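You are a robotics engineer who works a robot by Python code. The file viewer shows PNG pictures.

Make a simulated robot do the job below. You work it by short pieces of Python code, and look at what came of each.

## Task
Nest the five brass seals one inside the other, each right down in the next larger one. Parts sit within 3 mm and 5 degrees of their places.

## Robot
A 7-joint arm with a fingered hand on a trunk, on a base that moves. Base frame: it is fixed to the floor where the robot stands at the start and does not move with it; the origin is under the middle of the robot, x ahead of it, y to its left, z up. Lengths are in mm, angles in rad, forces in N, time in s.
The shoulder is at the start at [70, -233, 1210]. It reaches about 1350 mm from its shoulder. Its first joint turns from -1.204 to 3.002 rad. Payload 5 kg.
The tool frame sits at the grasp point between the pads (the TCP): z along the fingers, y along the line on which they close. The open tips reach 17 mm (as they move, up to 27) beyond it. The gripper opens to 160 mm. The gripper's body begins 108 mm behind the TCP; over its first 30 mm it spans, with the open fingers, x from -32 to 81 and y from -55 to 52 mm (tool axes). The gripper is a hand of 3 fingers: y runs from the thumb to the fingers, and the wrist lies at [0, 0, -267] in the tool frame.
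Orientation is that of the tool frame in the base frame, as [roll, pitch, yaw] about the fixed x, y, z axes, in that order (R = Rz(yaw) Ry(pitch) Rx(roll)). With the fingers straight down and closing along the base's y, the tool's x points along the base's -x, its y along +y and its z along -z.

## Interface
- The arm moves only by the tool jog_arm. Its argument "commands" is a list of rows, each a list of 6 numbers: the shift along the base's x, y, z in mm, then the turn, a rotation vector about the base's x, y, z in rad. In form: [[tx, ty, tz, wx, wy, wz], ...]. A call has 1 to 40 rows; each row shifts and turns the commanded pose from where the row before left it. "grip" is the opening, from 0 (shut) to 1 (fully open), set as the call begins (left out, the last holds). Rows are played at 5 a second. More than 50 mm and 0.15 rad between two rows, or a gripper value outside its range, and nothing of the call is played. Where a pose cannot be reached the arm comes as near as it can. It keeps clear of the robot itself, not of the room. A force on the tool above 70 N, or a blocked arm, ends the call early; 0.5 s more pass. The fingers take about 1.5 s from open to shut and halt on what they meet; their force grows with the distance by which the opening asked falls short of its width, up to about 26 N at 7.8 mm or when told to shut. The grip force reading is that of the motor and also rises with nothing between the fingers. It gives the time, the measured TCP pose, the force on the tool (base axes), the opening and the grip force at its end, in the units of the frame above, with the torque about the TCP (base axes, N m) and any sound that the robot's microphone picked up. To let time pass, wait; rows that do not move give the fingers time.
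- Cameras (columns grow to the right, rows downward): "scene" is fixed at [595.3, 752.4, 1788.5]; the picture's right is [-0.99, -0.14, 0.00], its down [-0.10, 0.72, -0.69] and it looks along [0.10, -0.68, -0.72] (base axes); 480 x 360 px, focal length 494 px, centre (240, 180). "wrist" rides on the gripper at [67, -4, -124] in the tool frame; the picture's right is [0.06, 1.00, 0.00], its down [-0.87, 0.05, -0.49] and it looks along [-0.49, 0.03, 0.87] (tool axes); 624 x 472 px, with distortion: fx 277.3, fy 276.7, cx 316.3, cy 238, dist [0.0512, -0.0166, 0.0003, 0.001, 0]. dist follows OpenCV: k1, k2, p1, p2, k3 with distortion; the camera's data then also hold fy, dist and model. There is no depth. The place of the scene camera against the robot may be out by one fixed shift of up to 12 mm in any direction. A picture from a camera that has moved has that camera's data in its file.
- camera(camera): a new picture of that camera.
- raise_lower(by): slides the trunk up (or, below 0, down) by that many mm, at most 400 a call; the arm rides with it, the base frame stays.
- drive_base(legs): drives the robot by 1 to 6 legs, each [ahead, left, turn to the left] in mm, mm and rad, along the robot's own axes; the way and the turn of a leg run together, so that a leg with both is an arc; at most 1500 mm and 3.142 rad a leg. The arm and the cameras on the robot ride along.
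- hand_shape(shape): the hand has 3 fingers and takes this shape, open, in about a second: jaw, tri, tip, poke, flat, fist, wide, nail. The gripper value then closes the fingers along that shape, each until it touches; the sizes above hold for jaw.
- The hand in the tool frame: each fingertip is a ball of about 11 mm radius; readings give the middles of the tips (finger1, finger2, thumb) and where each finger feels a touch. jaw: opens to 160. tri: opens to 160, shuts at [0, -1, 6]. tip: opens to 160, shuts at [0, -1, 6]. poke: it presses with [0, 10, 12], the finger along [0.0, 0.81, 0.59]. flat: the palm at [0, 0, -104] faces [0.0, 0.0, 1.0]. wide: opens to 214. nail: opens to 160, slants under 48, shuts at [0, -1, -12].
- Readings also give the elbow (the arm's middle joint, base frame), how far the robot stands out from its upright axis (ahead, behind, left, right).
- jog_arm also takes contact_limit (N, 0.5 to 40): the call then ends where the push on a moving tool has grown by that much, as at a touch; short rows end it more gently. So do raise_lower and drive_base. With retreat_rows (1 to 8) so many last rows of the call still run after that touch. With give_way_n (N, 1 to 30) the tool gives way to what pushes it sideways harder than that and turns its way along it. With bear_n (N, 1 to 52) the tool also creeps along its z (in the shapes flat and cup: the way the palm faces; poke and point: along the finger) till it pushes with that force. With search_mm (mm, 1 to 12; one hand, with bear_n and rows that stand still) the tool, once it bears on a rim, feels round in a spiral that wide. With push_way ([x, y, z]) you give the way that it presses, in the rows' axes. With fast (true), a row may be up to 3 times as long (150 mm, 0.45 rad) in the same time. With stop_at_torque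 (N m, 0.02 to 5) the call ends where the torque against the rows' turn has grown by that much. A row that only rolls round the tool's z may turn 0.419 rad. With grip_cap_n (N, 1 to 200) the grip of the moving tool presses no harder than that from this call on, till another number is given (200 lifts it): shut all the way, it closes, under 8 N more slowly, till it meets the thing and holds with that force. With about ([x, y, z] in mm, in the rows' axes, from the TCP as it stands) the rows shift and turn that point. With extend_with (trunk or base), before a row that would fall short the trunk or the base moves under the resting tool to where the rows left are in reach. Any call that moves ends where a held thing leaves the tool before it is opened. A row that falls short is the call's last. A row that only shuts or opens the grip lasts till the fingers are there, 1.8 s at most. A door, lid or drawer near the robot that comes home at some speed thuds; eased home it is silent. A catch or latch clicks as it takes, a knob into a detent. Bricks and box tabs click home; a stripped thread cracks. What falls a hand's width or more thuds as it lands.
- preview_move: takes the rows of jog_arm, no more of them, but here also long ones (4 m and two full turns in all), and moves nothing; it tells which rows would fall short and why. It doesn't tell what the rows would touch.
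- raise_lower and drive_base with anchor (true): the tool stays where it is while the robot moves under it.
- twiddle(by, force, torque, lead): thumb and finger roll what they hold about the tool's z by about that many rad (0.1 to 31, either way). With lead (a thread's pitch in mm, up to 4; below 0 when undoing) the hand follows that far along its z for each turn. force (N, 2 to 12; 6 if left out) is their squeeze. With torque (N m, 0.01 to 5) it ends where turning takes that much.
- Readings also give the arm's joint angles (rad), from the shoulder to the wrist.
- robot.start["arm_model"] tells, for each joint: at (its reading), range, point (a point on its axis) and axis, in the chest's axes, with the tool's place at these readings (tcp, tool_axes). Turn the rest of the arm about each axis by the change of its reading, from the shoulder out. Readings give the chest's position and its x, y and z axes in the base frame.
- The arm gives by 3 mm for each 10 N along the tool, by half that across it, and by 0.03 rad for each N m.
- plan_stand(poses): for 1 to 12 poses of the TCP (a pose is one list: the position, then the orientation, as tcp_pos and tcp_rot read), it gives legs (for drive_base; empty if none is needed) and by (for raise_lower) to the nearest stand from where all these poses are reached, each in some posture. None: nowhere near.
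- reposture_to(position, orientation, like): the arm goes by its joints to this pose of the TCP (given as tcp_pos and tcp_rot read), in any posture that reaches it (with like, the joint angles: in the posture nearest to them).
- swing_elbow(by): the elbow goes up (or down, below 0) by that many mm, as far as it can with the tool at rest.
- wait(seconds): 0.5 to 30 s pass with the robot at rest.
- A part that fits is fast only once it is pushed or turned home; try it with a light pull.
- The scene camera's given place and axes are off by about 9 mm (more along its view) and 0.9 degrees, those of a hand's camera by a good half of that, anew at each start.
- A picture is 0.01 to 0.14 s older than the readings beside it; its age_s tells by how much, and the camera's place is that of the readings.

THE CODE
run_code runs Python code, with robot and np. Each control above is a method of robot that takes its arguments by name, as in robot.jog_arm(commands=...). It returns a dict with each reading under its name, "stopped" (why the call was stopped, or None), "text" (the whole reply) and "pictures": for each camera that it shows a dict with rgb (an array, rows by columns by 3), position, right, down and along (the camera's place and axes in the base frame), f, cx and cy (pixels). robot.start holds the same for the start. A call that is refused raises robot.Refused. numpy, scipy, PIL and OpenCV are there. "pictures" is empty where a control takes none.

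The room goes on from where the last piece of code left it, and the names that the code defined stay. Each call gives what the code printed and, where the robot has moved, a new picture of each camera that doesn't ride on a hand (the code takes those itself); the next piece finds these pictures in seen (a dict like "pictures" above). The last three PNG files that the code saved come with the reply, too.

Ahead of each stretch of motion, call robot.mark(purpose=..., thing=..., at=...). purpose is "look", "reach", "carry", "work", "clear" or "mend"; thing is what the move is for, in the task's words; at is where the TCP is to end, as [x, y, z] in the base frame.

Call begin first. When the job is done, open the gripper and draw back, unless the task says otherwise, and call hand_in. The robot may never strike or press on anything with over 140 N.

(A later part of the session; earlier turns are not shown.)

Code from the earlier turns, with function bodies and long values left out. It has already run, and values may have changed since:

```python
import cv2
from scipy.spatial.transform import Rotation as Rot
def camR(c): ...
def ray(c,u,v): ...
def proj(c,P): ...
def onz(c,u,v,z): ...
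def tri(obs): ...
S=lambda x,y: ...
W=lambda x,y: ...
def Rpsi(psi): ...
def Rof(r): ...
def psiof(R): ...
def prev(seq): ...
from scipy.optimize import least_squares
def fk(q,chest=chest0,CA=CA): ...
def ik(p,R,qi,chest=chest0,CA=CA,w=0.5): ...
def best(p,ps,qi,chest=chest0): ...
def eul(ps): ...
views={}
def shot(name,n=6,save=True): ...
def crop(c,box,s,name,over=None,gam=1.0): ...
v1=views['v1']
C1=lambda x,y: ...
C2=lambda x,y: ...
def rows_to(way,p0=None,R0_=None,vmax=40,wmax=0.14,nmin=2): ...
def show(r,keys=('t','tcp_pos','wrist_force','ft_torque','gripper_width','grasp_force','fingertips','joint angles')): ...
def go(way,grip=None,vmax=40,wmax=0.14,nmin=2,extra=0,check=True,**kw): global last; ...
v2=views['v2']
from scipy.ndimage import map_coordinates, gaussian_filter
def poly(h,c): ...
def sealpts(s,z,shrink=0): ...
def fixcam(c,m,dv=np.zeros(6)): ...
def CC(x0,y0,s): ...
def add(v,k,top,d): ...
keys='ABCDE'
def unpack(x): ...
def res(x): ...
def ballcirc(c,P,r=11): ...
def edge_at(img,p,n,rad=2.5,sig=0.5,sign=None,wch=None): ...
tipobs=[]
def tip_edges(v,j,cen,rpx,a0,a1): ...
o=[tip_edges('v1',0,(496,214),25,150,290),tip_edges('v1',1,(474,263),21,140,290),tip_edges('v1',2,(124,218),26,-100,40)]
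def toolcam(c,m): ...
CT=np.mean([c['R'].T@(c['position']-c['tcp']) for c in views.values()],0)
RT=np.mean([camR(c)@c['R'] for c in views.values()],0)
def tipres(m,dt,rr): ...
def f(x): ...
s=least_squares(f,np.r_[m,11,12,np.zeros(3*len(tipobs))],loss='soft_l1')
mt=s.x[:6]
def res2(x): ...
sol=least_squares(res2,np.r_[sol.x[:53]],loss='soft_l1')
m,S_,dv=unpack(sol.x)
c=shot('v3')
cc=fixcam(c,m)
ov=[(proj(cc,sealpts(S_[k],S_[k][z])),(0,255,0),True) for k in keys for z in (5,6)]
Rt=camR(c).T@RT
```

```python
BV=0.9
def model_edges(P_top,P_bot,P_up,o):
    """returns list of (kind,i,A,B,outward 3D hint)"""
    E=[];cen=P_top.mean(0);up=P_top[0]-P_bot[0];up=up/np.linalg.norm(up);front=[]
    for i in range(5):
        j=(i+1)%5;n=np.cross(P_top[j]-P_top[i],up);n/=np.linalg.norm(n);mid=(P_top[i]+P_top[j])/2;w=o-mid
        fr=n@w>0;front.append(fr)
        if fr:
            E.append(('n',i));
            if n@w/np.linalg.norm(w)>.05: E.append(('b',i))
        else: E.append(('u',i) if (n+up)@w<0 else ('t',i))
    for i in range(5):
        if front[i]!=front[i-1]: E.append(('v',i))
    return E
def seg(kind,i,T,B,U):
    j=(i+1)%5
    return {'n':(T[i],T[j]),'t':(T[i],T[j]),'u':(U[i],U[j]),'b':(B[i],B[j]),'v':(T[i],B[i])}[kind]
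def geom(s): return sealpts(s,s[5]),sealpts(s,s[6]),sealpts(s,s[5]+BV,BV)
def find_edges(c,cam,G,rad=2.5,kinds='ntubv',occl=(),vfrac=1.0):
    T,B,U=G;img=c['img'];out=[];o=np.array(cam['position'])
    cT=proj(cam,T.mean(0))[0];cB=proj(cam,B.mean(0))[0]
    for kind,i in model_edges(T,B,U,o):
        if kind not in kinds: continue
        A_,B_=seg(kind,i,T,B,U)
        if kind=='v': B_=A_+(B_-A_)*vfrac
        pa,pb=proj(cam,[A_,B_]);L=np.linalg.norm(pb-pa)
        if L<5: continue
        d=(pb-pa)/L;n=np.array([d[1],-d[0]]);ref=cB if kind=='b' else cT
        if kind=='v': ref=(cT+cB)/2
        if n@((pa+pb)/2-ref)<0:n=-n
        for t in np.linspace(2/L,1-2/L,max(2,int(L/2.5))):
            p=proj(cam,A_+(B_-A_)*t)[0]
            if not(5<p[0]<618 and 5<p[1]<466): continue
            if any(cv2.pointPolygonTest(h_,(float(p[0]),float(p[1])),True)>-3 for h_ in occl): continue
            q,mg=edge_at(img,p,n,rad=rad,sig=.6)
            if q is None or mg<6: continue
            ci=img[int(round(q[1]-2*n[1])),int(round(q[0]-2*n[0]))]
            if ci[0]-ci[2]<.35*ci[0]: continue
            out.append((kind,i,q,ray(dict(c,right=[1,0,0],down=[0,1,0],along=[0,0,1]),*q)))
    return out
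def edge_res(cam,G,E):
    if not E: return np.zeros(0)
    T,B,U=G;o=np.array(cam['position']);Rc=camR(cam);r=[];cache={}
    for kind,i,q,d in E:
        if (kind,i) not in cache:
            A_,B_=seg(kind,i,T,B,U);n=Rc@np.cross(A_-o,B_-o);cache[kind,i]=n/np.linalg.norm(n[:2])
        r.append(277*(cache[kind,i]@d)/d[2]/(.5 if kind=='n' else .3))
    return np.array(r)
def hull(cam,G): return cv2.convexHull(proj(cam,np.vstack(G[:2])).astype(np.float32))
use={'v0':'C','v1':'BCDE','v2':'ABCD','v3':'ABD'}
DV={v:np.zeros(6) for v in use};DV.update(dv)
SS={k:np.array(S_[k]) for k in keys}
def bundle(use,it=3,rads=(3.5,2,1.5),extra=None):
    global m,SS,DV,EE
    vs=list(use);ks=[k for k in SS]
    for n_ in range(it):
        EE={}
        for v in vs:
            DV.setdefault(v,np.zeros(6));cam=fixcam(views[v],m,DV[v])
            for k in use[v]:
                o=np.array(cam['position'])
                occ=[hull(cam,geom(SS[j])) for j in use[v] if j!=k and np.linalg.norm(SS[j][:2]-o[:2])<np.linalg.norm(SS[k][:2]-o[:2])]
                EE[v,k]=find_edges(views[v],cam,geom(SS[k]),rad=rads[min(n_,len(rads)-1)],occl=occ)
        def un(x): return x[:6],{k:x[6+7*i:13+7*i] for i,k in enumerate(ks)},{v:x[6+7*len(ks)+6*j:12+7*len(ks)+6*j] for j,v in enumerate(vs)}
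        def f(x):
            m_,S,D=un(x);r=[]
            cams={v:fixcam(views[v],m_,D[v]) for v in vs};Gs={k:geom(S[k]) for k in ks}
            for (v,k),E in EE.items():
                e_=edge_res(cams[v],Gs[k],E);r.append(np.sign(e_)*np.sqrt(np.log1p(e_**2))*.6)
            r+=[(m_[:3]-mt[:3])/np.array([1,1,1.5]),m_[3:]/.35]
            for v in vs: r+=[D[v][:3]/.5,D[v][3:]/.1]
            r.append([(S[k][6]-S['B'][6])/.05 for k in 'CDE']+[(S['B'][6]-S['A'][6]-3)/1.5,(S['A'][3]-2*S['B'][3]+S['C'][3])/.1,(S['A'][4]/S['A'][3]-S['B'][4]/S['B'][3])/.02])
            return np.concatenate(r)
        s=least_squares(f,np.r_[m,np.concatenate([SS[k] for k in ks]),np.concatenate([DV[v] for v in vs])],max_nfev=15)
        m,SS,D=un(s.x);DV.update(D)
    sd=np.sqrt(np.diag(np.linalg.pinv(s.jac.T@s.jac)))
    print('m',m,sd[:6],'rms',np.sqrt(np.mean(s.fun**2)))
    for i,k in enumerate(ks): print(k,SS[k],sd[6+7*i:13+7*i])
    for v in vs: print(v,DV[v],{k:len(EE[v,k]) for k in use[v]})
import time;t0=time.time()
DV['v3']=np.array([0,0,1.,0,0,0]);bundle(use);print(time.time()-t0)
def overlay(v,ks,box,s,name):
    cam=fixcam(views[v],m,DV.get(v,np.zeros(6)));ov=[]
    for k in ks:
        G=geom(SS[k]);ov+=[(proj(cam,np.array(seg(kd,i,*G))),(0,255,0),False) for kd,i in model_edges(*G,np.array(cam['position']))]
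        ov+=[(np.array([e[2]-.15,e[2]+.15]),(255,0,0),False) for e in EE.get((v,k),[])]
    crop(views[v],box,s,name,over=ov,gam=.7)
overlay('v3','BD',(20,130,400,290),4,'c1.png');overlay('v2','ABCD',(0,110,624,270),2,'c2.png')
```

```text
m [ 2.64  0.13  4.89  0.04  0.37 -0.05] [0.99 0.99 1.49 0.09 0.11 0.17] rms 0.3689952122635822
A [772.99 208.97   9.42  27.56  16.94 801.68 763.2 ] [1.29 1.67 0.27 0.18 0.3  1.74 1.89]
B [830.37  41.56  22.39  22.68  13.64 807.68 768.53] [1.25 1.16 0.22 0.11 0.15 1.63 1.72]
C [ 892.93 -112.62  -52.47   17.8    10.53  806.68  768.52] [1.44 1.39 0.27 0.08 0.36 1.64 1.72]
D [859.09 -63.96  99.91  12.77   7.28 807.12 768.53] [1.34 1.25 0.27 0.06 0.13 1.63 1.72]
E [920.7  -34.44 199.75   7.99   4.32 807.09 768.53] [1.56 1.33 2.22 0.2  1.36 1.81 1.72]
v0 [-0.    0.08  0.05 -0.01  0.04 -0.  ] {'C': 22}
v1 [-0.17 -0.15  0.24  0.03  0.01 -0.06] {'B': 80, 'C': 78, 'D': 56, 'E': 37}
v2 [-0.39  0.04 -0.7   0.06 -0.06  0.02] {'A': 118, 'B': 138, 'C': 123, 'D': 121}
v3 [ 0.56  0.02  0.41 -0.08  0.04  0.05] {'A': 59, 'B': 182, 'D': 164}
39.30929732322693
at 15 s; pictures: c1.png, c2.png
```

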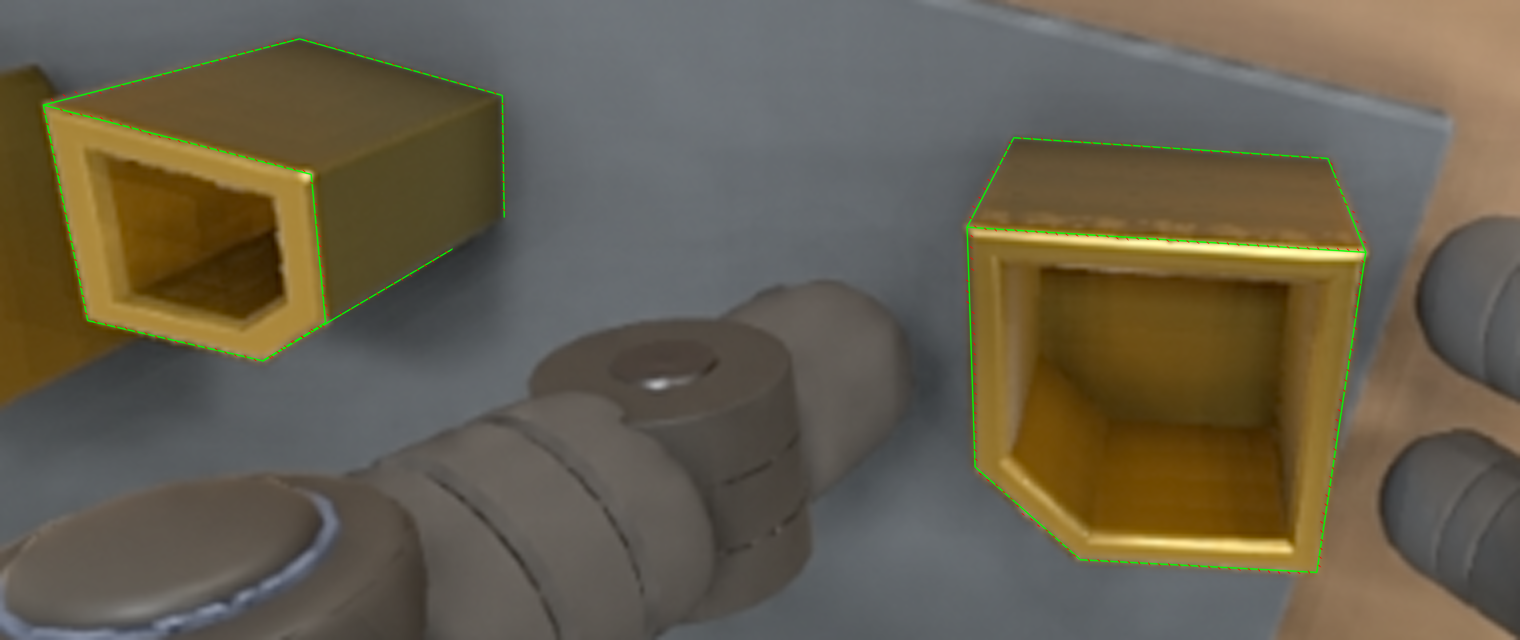

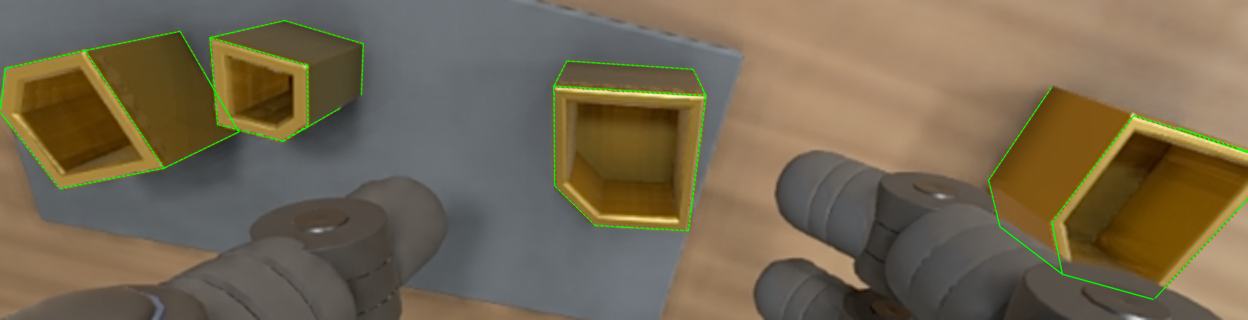

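```python
last=robot.jog_arm(commands=[[0.3,0.3,-1,0,0,0],[0]*6,[0]*6],grip=0,grip_cap_n=16);show(last);print(last['text'])
c=shot('v4')
```

```text
stopped: None | psi 22.38 zaxis [-0.0001, -0.005, -1.0] {'t': 15.8, 'tcp_pos': [829.9, 40.1, 807.6], 'wrist_force': [0.0, 0.5, -0.4], 'ft_torque': [0.0, 0.01, 0.0], 'gripper_width': 39.8, 'grasp_force': 15.8, 'fingertips': [[14.4, 32.5, 6.9], [-14.6, 32.8, 7.0], [-0.3, -32.8, 5.1]], 'joint angles': [1.869, 0.147, -2.159, 1.496, -1.054, 0.325, 0.958]} {'mean force': [-0.05, 0.17, -0.09], 'touch': [[14.9, 23.1, 6.8], [-15.0, 23.0, 7.2], [0.2, -22.7, 5.4]], "joints allow a turn about the tool's z of": [2.094, -4.189]}
t: 15.8
tcp_pos: [829.9, 40.1, 807.6]
tcp_rot: [-3.137, -0.002, -2.751]
wrist_force: [0.0, 0.5, -0.4]
mean force: [-0.05, 0.17, -0.09]
ft_torque: [0.0, 0.01, 0.0]
gripper_width: 39.8
grasp_force: 15.8
shape: jaw
fingertips: [[14.4, 32.5, 6.9], [-14.6, 32.8, 7.0], [-0.3, -32.8, 5.1]]
touch: [[14.9, 23.1, 6.8], [-15.0, 23.0, 7.2], [0.2, -22.7, 5.4]]
joint angles: [1.869, 0.147, -2.159, 1.496, -1.054, 0.325, 0.958]
elbow: [611.0, -282.9, 1357.2]
joints allow a turn about the tool's z of: [2.094, -4.189]
trunk travel left (down, up): [-600.0, 340.0]
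robot x, y, heading: [1.7, 1.0, 0.002]
stands out: [885.0, 280.0, 280.0, 379.0]
chest position: [6.9, -2.3, 1210.2]
chest axes: [[1.0, 0.0001, -0.0053], [0.0, 1.0, 0.0018], [0.0053, -0.0018, 1.0]]
[array([769. ,  12.6, 932.5]), array([769. ,  12.6, 932.5])] ['stopped', 'text', 'taken', 'pictures']
at 16 s; pictures: scene, v4.png
```

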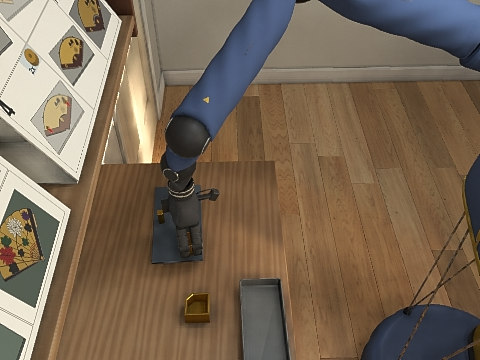

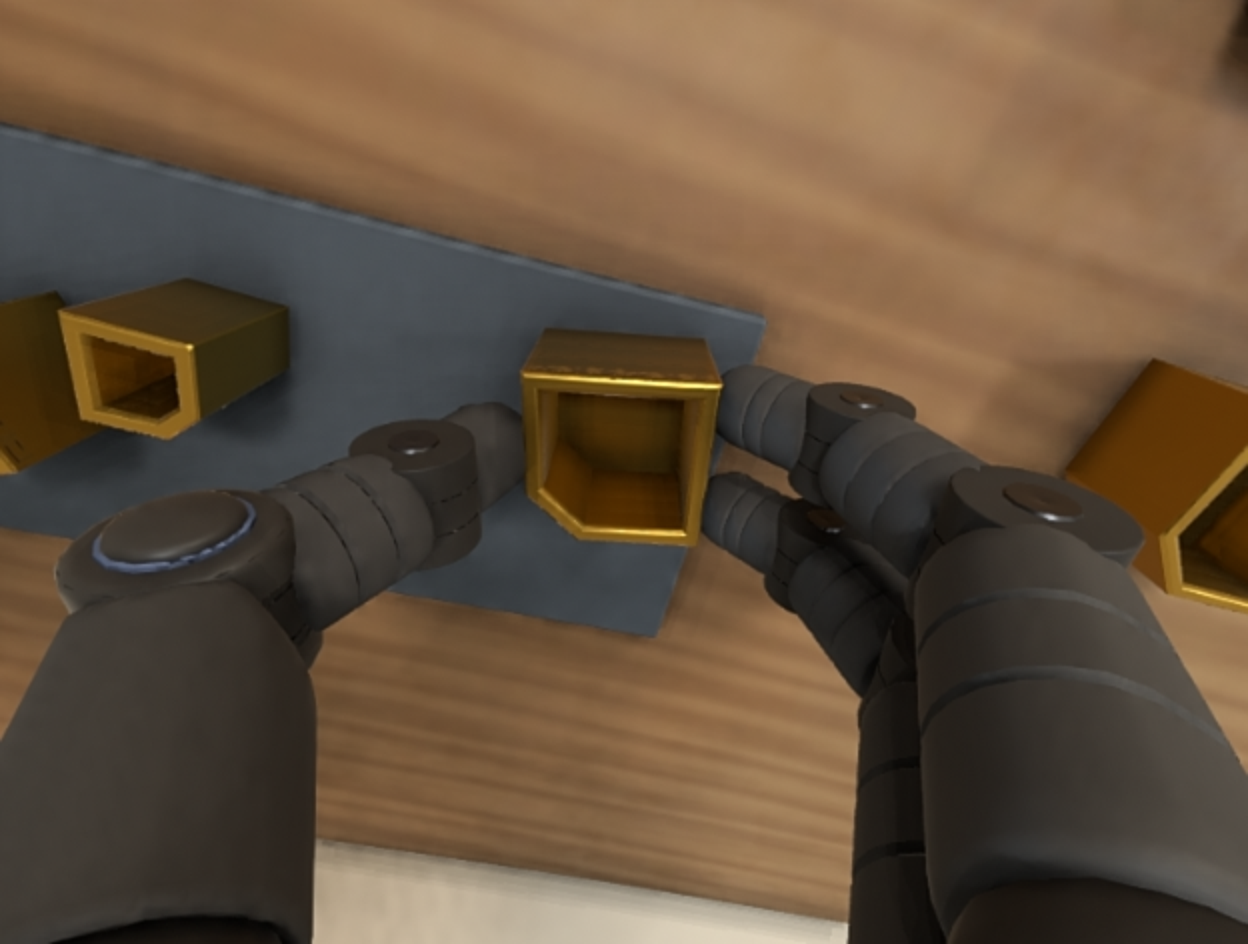

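```python
robot.mark(purpose='carry',thing='second largest brass seal into the largest',at=[773,209,820])
go([([829,43,866],22.3),([777,198,872],10),([772.7,208.6,853],9.4)],vmax=32,extra=1)
c=shot('v5')
crop(c,(230,110,400,290),6,'c1.png',gam=.7)
```

```text
stopped: None | psi 9.43 zaxis [0.0007, 0.0017, -1.0] {'t': 18.0, 'tcp_pos': [773.1, 210.1, 851.6], 'wrist_force': [-0.1, -0.2, -4.3], 'ft_torque': [0.0, 0.03, 0.0], 'gripper_width': 40.6, 'grasp_force': 16.5, 'fingertips': [[14.9, 31.0, 6.3], [-14.6, 30.4, 6.5], [-0.3, -33.2, 5.5]], 'joint angles': [1.874, -0.059, -2.018, 1.428, -1.148, 0.358, 1.33]} {'touch': [[15.5, 22.6, 6.2], [-15.2, 23.1, 6.4], [-0.4, -22.5, 5.1]], "joints allow a turn about the tool's z of": [1.745, -4.712]}
[array([707.6, 195.3, 976.6]), array([707.6, 195.3, 976.6])] ['stopped', 'text', 'taken', 'pictures']
at 18 s; pictures: scene, v5.png, c1.png
```

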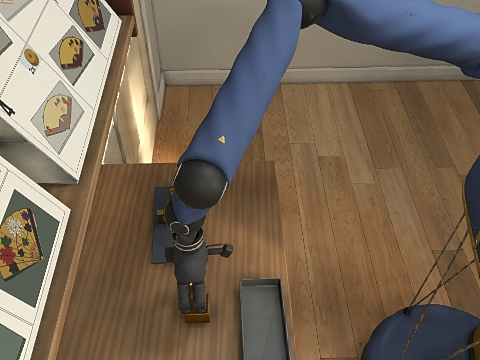

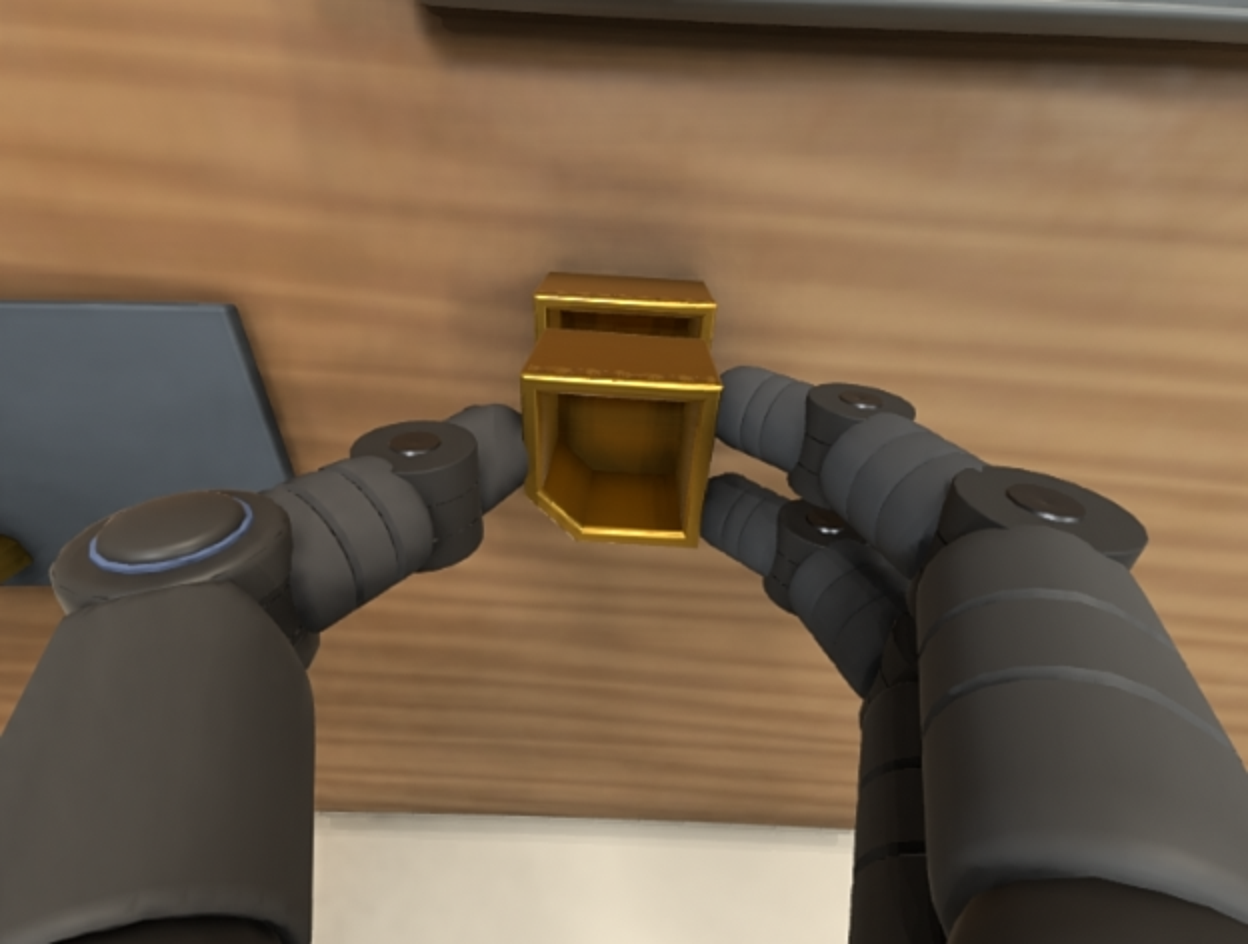

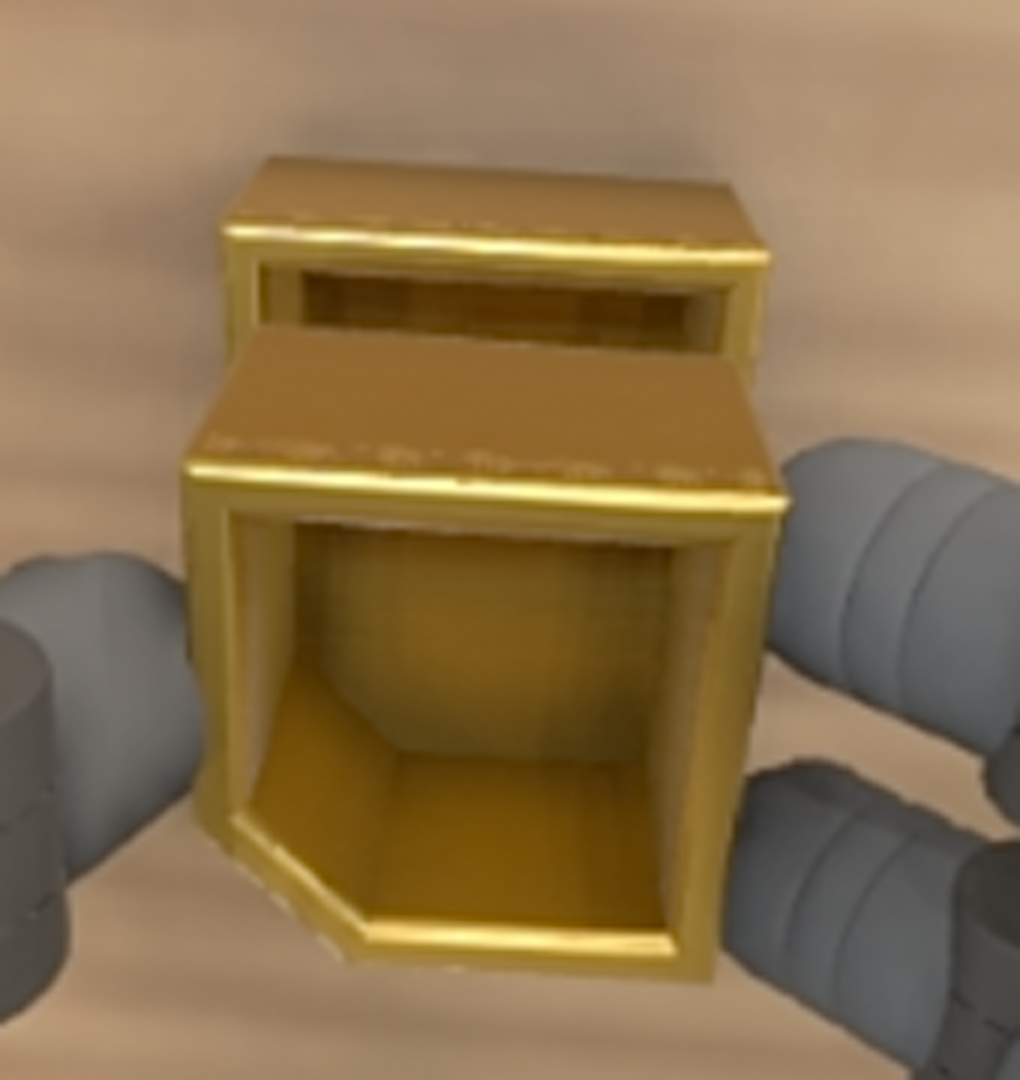

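```python
HT=38.8
def geom6(k,p):
    """p: x,y,z(top, below bevel),heading,tiltx,tilty (deg)"""
    s=np.r_[0,0,p[3],SS[k][3],SS[k][4],0,-HT];Rm=Rot.from_rotvec(np.radians([p[4],p[5],0])).as_matrix()
    return tuple(g@Rm.T+p[:3] for g in geom(s))
def fit6(v,k,p0,sig,occl=(),rads=(4,2.5,1.5),kinds='ntubv',prior=None,vfrac=1.0,filt=None):
    c=views[v];cam=fixcam(c,m);p=np.array(p0,float);prior=np.array(p0 if prior is None else prior,float)
    for rad in rads:
        E=find_edges(c,cam,geom6(k,p),rad=rad,occl=occl,kinds=kinds,vfrac=vfrac)
        if filt: E=[e for e in E if filt(e)]
        def f(x):
            e_=edge_res(cam,geom6(k,x),E);return np.r_[np.sign(e_)*np.sqrt(np.log1p(e_**2))*.6,(x-prior)/np.array(sig)]
        s=least_squares(f,p);p=s.x
    print(k,p,'sd',np.sqrt(np.diag(np.linalg.inv(s.jac.T@s.jac))),len(E),'rms %.2f'%np.sqrt(np.mean(s.fun**2)))
    G=geom6(k,p)
    ov=[(proj(cam,np.array(seg(kd,i,*G))),(0,255,0),False) for kd,i in model_edges(*G,np.array(cam['position']))]+[(np.array([e[2]-.15,e[2]+.15]),(255,0,0),False) for e in E]
    return p,G,ov
def tcpcam(v):
    c=views[v];Rt=camR(c).T@RT;U,_,Vt=np.linalg.svd(Rt);Rt=U@Vt;return c['position']-Rt@CT,Rt
def carry(p,va,vb):
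    pa,Ra=tcpcam(va);pb,Rb=tcpcam(vb);D=Rb@Ra.T
    Rm=D@Rot.from_rotvec(np.radians([p[4],p[5],0])).as_matrix()@Rot.from_euler('z',p[3],degrees=True).as_matrix()
    th=np.degrees(np.arctan2(Rm[1,0],Rm[0,0]));tl=np.degrees(Rot.from_matrix(Rm@Rot.from_euler('z',-th,degrees=True).as_matrix()).as_rotvec())
    return np.r_[pb+D@(p[:3]-pa),th,tl[:2]]
def p6(k): s=SS[k];return np.array([s[0],s[1],s[5],s[2],0,0])
pB4,_,_=fit6('v4','B',p6('B'),[2,2,2,2,.3,.3])
pB,GB,ov1=fit6('v5','B',carry(pB4,'v4','v5'),[2,2,2,2,1,1])
cam=fixcam(views['v5'],m)
pA,GA,ov2=fit6('v5','A',p6('A'),[3,3,1.5,1,.1,.1],occl=[hull(cam,GB)])
crop(views['v5'],(230,110,400,290),6,'c1.png',over=ov1+ov2,gam=.7)
bot=lambda p:p[:3]+Rot.from_rotvec(np.radians([p[4],p[5],0])).apply([0,0,-HT])
print(carry(pB4,'v4','v5'),bot(pB),pA[:3]-bot(pB),pA[3]-pB[3],tcpcam('v5')[0])
```

```text
B [830.11  40.94 807.88  22.28   0.11   0.17] sd [0.08 0.06 0.15 0.15 0.19 0.13] 177 rms 0.44
B [774.68 210.18 852.     9.7    0.98   2.29] sd [0.09 0.06 0.17 0.17 0.31 0.14] 173 rms 0.50
A [771.58 210.3  800.93  10.06  -0.01   0.04] sd [0.14 0.12 0.66 0.2  0.1  0.09] 84 rms 0.31
[773.51 210.11 852.09   9.43   0.5    0.13] [773.13 210.84 813.24] [ -1.55  -0.54 -12.32] 0.35993152570060793 [773.07 210.48 852.16]
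at 18 s; pictures: c1.png
```

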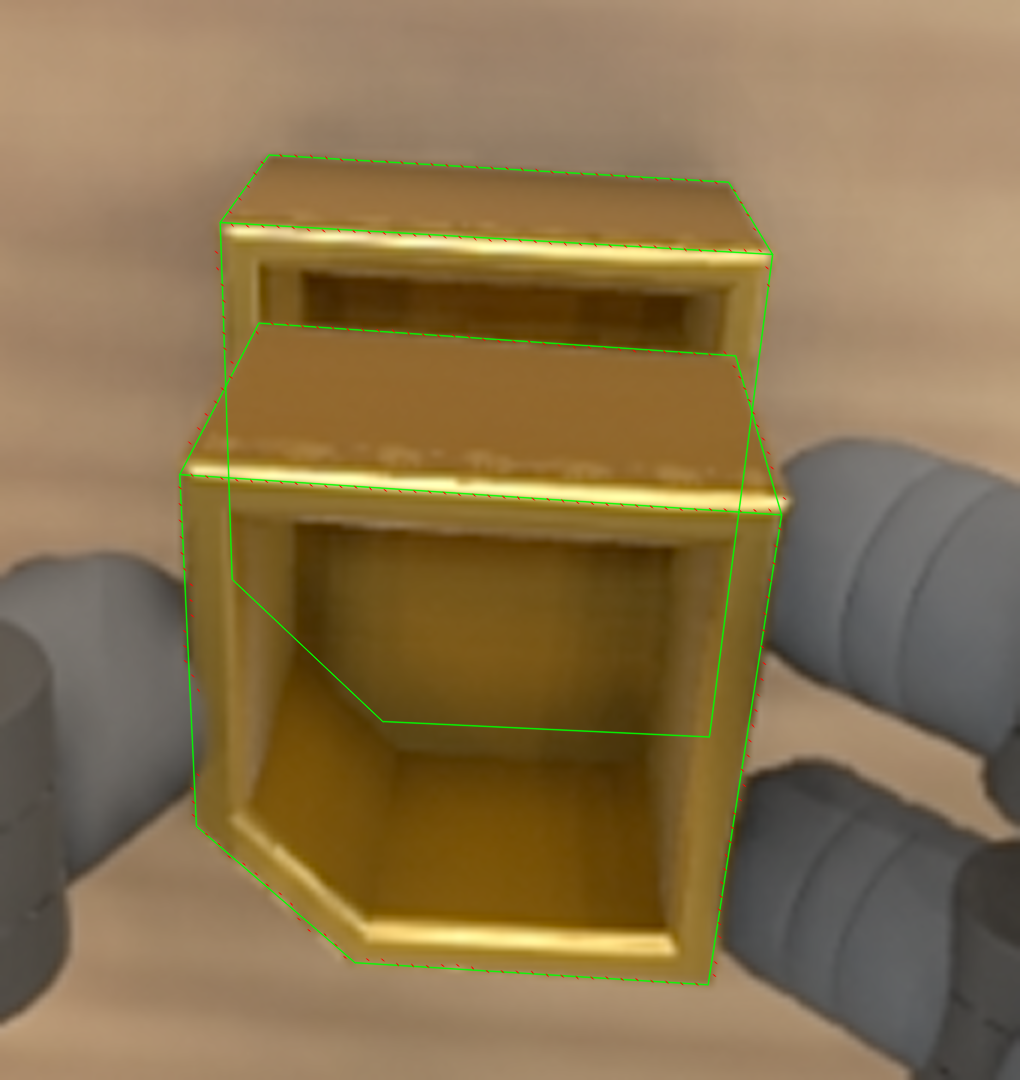

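```python
import inspect
def find_edges(c,cam,G,rad=2.5,kinds='ntubv',occl=(),vfrac=1.0):
    T,B,U=G;img=c['img'];out=[];o=np.array(cam['position'])
    cT=proj(cam,T.mean(0))[0];cB=proj(cam,B.mean(0))[0];c0=dict(c,right=[1,0,0],down=[0,1,0],along=[0,0,1])
    for kind,i in model_edges(T,B,U,o):
        if kind not in kinds: continue
        A_,B_=seg(kind,i,T,B,U)
        if kind=='v': B_=A_+(B_-A_)*vfrac
        pa,pb=proj(cam,[A_,B_]);L=np.linalg.norm(pb-pa)
        if L<5: continue
        d=(pb-pa)/L;n=np.array([d[1],-d[0]]);ref=cB if kind=='b' else cT
        if kind=='v': ref=(cT+cB)/2
        if n@((pa+pb)/2-ref)<0:n=-n
        for t in np.linspace(2/L,1-2/L,max(2,int(L/2.5))):
            p=proj(cam,A_+(B_-A_)*t)[0]
            if not(7<p[0]<616 and 7<p[1]<464): continue
            if any(cv2.pointPolygonTest(h_,(float(p[0]),float(p[1])),True)>-3 for h_ in occl): continue
            q,mg=edge_at(img,p,n,rad=rad,sig=.6,wch=[-.6,-.7,-.35] if kind=='n' else None)
            if q is None or mg<6: continue
            ci=img[int(round(q[1]-2*n[1])),int(round(q[0]-2*n[0]))]
            if ci[0]-ci[2]<.3*ci[0]: continue
            out.append((kind,i,q,ray(c0,*q)))
    return out
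pB4,_,_=fit6('v4','B',p6('B'),[2,2,2,2,.3,.3])
pB,GB,ov1=fit6('v5','B',carry(pB4,'v4','v5'),[2,2,2,2,1,1],rads=(2,1.5,1.5))
pA,GA,ov2=fit6('v5','A',p6('A'),[3,3,1.5,1,.1,.1],occl=[hull(cam,GB)])
crop(views['v5'],(230,110,400,290),6,'c1.png',over=ov1+ov2,gam=.7)
print(carry(pB4,'v4','v5'),bot(pB),pA[:3]-bot(pB),pA[3]-pB[3],tcpcam('v5')[0])
```

```text
B [830.1   40.93 807.91  22.28   0.09   0.15] sd [0.08 0.06 0.15 0.15 0.19 0.13] 177 rms 0.43
B [773.59 209.99 852.75   9.71   1.14   0.61] sd [0.09 0.06 0.16 0.17 0.33 0.15] 173 rms 0.46
A [771.58 210.28 800.94  10.04  -0.01   0.04] sd [0.14 0.12 0.67 0.2  0.1  0.09] 83 rms 0.30
[773.5  210.1  852.11   9.43   0.48   0.12] [773.17 210.76 813.96] [ -1.59  -0.48 -13.02] 0.3373646814192792 [773.07 210.48 852.16]
at 18 s; pictures: c1.png
```

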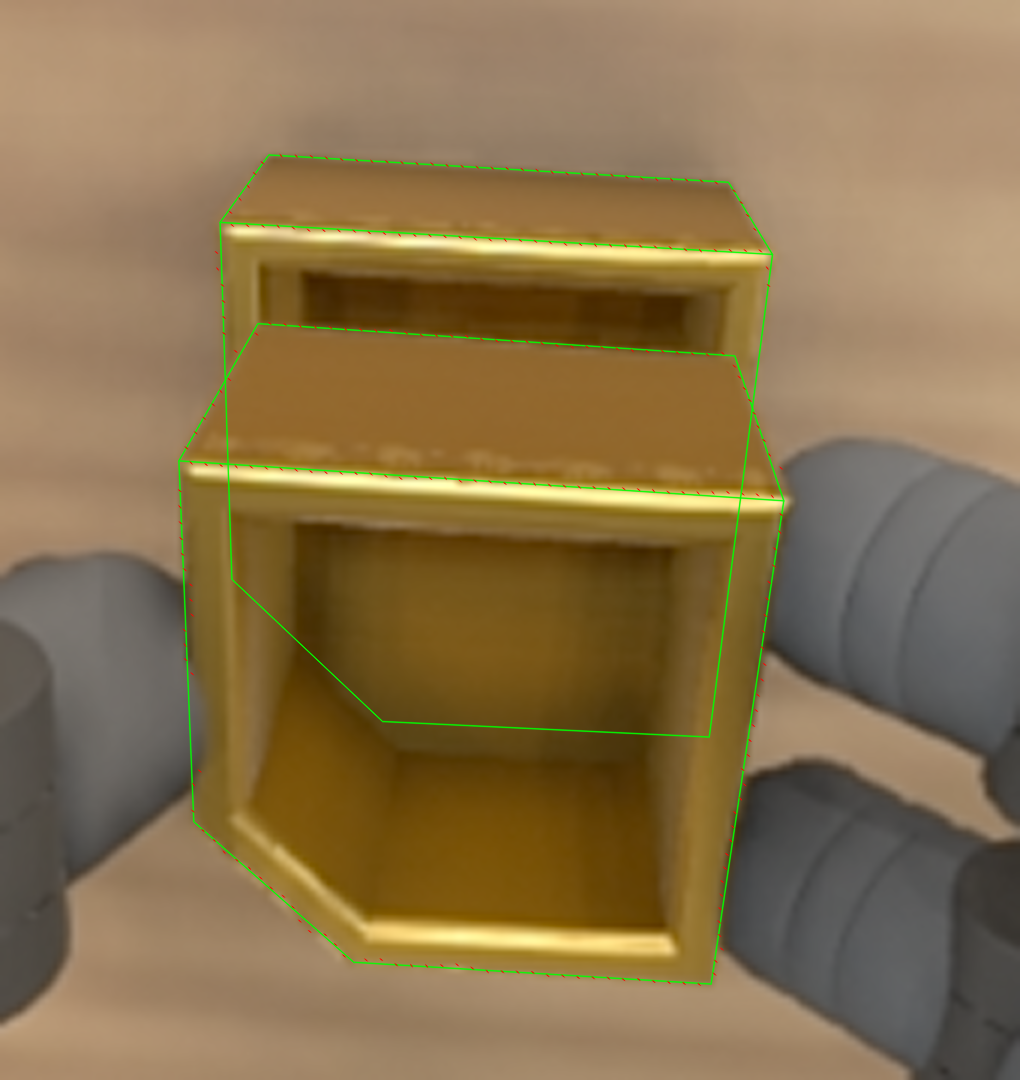

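```python
def jog(rows,**kw):
    global last
    last=robot.jog_arm(commands=[[float(x) for x in r] for r in rows],**kw);show(last);return last
d=np.array([-1.5,-0.15,-10,-.007,0,np.radians(.35)])
jog([d*.6,d*.4],contact_limit=5)
c=shot('v6',save=False)
pB6,GB,ov1=fit6('v6','B',carry(pB,'v5','v6'),[2,2,2,2,1,1],rads=(2,1.5,1.5))
cam=fixcam(c,m)
pA6,GA,ov2=fit6('v6','A',pA,[3,3,1,1,.1,.1],occl=[hull(cam,GB)])
crop(c,(230,110,400,290),6,'c1.png',gam=.7)
print(bot(pB6),pA6[:3]-bot(pB6),pA6[3]-pB6[3],tcpcam('v6')[0])
```

```text
stopped: None | psi 9.55 zaxis [0.0008, -0.0045, -1.0] {'t': 18.8, 'tcp_pos': [772.0, 209.7, 842.1], 'wrist_force': [0.5, 0.1, -3.9], 'ft_torque': [-0.03, -0.01, -0.05], 'gripper_width': 40.6, 'grasp_force': 15.7, 'fingertips': [[14.9, 31.0, 6.3], [-14.6, 30.4, 6.5], [-0.3, -33.2, 5.5]], 'joint angles': [1.864, -0.065, -2.023, 1.424, -1.148, 0.349, 1.332]} {'touch': [[14.5, 23.8, 5.8], [-14.7, 23.4, 5.6], [0.2, -22.7, 4.3]], "joints allow a turn about the tool's z of": [1.745, -4.712]}
[array([706.8, 196.5, 966.4]), array([706.8, 196.5, 966.4])] ['stopped', 'text', 'taken', 'pictures']
B [772.9  210.6  842.41   9.85   0.91   0.59] sd [0.09 0.06 0.16 0.17 0.37 0.15] 173 rms 0.47
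A [772.07 210.46 800.2    9.99  -0.01   0.06] sd [0.13 0.11 0.55 0.19 0.1  0.09] 89 rms 0.31
[772.5  211.21 803.62] [-0.43 -0.75 -3.41] 0.14096197276904654 [772.37 211.04 841.93]
at 19 s; pictures: scene, c1.png
```

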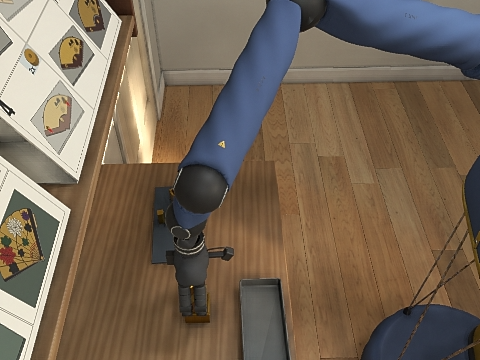

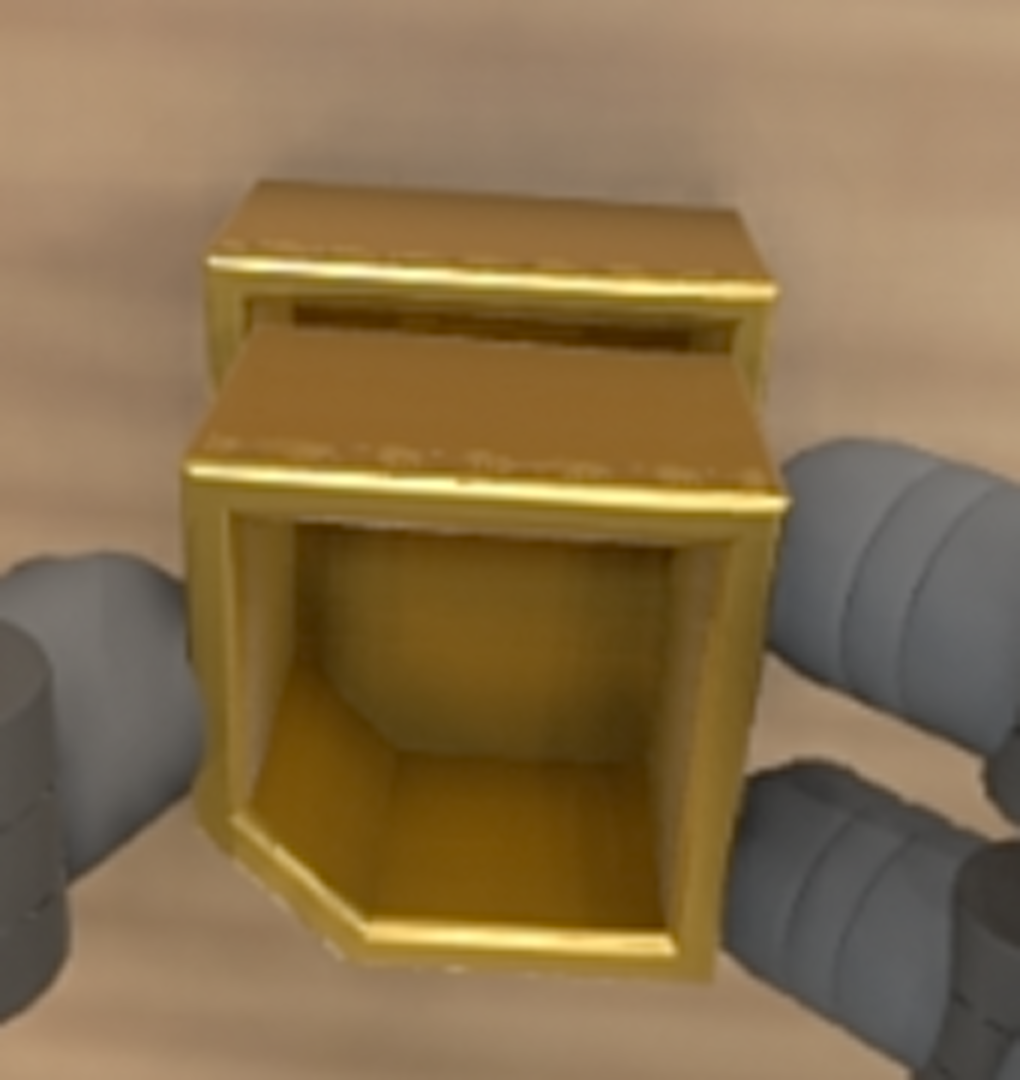

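```python
jog([[-.45,-.75,-1.5,0,0,.002],[0,0,-3,0,0,0],[0,0,-4.5,0,0,0],[0,0,-4.5,0,0,0],[0,0,-4.5,0,0,0],[0,0,-4,0,0,0]],contact_limit=6)
c=shot('v7',save=False)
crop(c,(230,110,400,290),6,'c1.png',gam=.7);print(tcpcam('v7')[0])
```

```text
stopped: None | psi 10.06 zaxis [0.0016, -0.0034, -1.0] {'t': 20.4, 'tcp_pos': [771.5, 209.6, 820.0], 'wrist_force': [0.3, 0.6, -3.2], 'ft_torque': [0.02, 0.0, 0.0], 'gripper_width': 40.6, 'grasp_force': 15.9, 'fingertips': [[14.9, 31.0, 6.3], [-14.6, 30.4, 6.5], [-0.3, -33.2, 5.5]], 'joint angles': [1.836, -0.066, -2.033, 1.421, -1.136, 0.326, 1.321]} {'touch': [[15.3, 23.0, 5.2], [-14.7, 22.1, 6.4], [0.0, -22.7, 4.5]], "joints allow a turn about the tool's z of": [1.745, -4.712]}
[array([706.7, 194.2, 944.4]), array([706.7, 194.2, 944.4])] ['stopped', 'text', 'taken', 'pictures']
[771.98 209.37 819.85]
at 20 s; pictures: scene, c1.png
```

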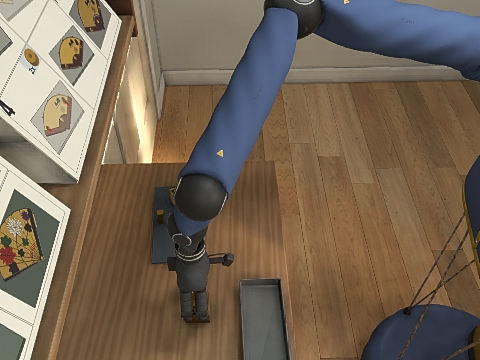

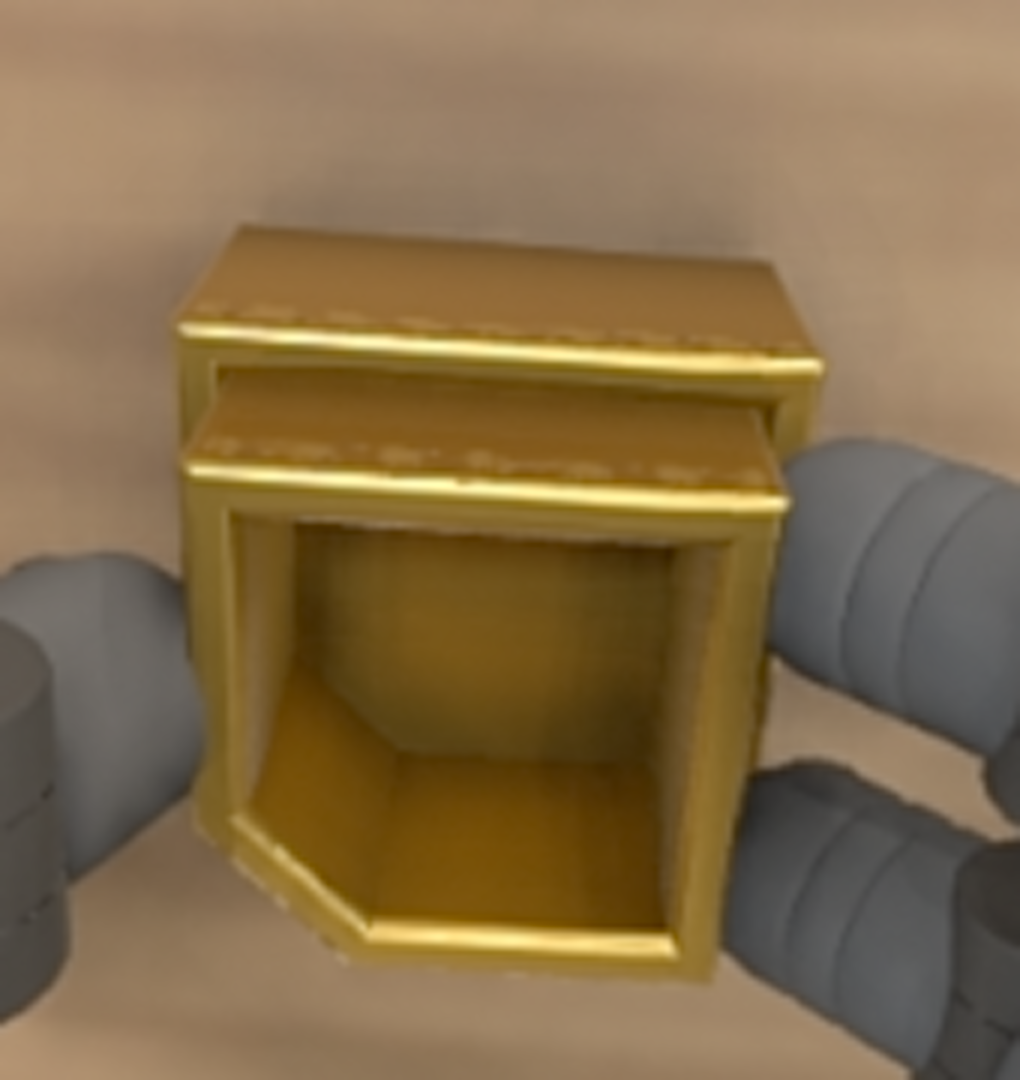

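```python
robot.mark(purpose='clear',thing='second largest brass seal',at=[772,210,819])
jog([[0,0,-1,0,0,0],[0]*6],grip=58/160)
c=shot('v8',save=False)
crop(c,(230,110,400,290),6,'c1.png',gam=.7);print(tcpcam('v8')[0])
```

```text
stopped: None | psi 10.06 zaxis [0.0016, -0.0034, -1.0] {'t': 21.3, 'tcp_pos': [771.6, 208.0, 820.2], 'wrist_force': [0.2, -0.4, 0.0], 'ft_torque': [0.0, 0.01, 0.02], 'gripper_width': 52.9, 'grasp_force': 0.0, 'fingertips': [[15.3, 36.9, 6.7], [-14.7, 36.2, 7.1], [0.6, -39.3, 5.0]], 'joint angles': [1.834, -0.066, -2.033, 1.419, -1.136, 0.325, 1.321]} {"joints allow a turn about the tool's z of": [1.745, -4.712]}
[array([706.6, 193.4, 943.3]), array([706.6, 193.4, 943.3])] ['stopped', 'text', 'taken', 'pictures']
[771.96 208.56 818.79]
at 21 s; pictures: scene, c1.png
```

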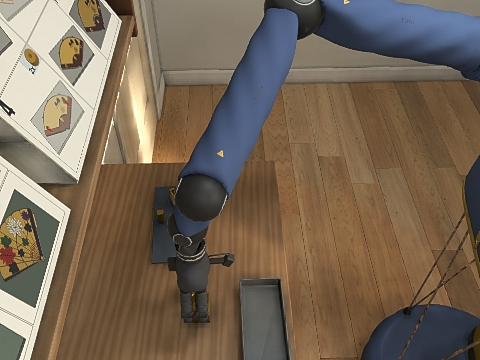

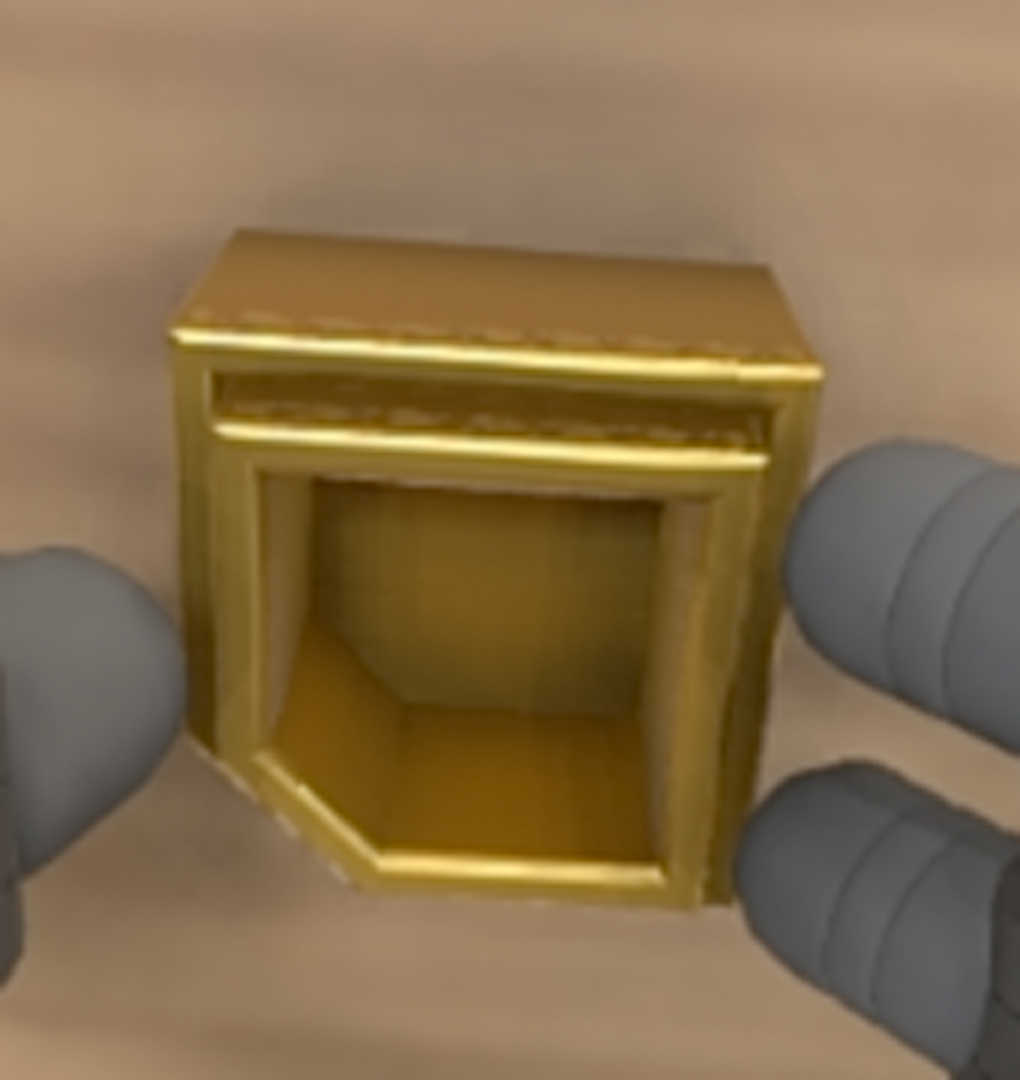

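```python
cam=fixcam(views['v8'],m)
pB8,GB,ov1=fit6('v8','B',[772.3,209,808.5,10,0,0],[2,2,4,2,.3,.3],rads=(3,2,1.5),kinds='ntu')
pA8,GA,ov2=fit6('v8','A',[772,209,800.5,10,0,0],[3,3,3,1,.1,.1],occl=[hull(cam,(GB[0],GB[0]))],rads=(3,2,1.5))
crop(views['v8'],(230,110,400,290),6,'c1.png',over=ov1+ov2,gam=.7)
# inner floor of B in v3 and of A in v2
crop(views['v3'],(250,155,375,285),9,'c2.png',gam=.6)
```

```text
B [773.07 208.44 807.4   10.38  -0.11   0.33] sd [0.13 0.06 0.26 0.19 0.27 0.24] 122 rms 0.49
A [772.82 208.87 798.84   9.95  -0.02   0.09] sd [0.08 0.05 0.23 0.14 0.1  0.08] 150 rms 0.41
at 21 s; pictures: c1.png, c2.png
```

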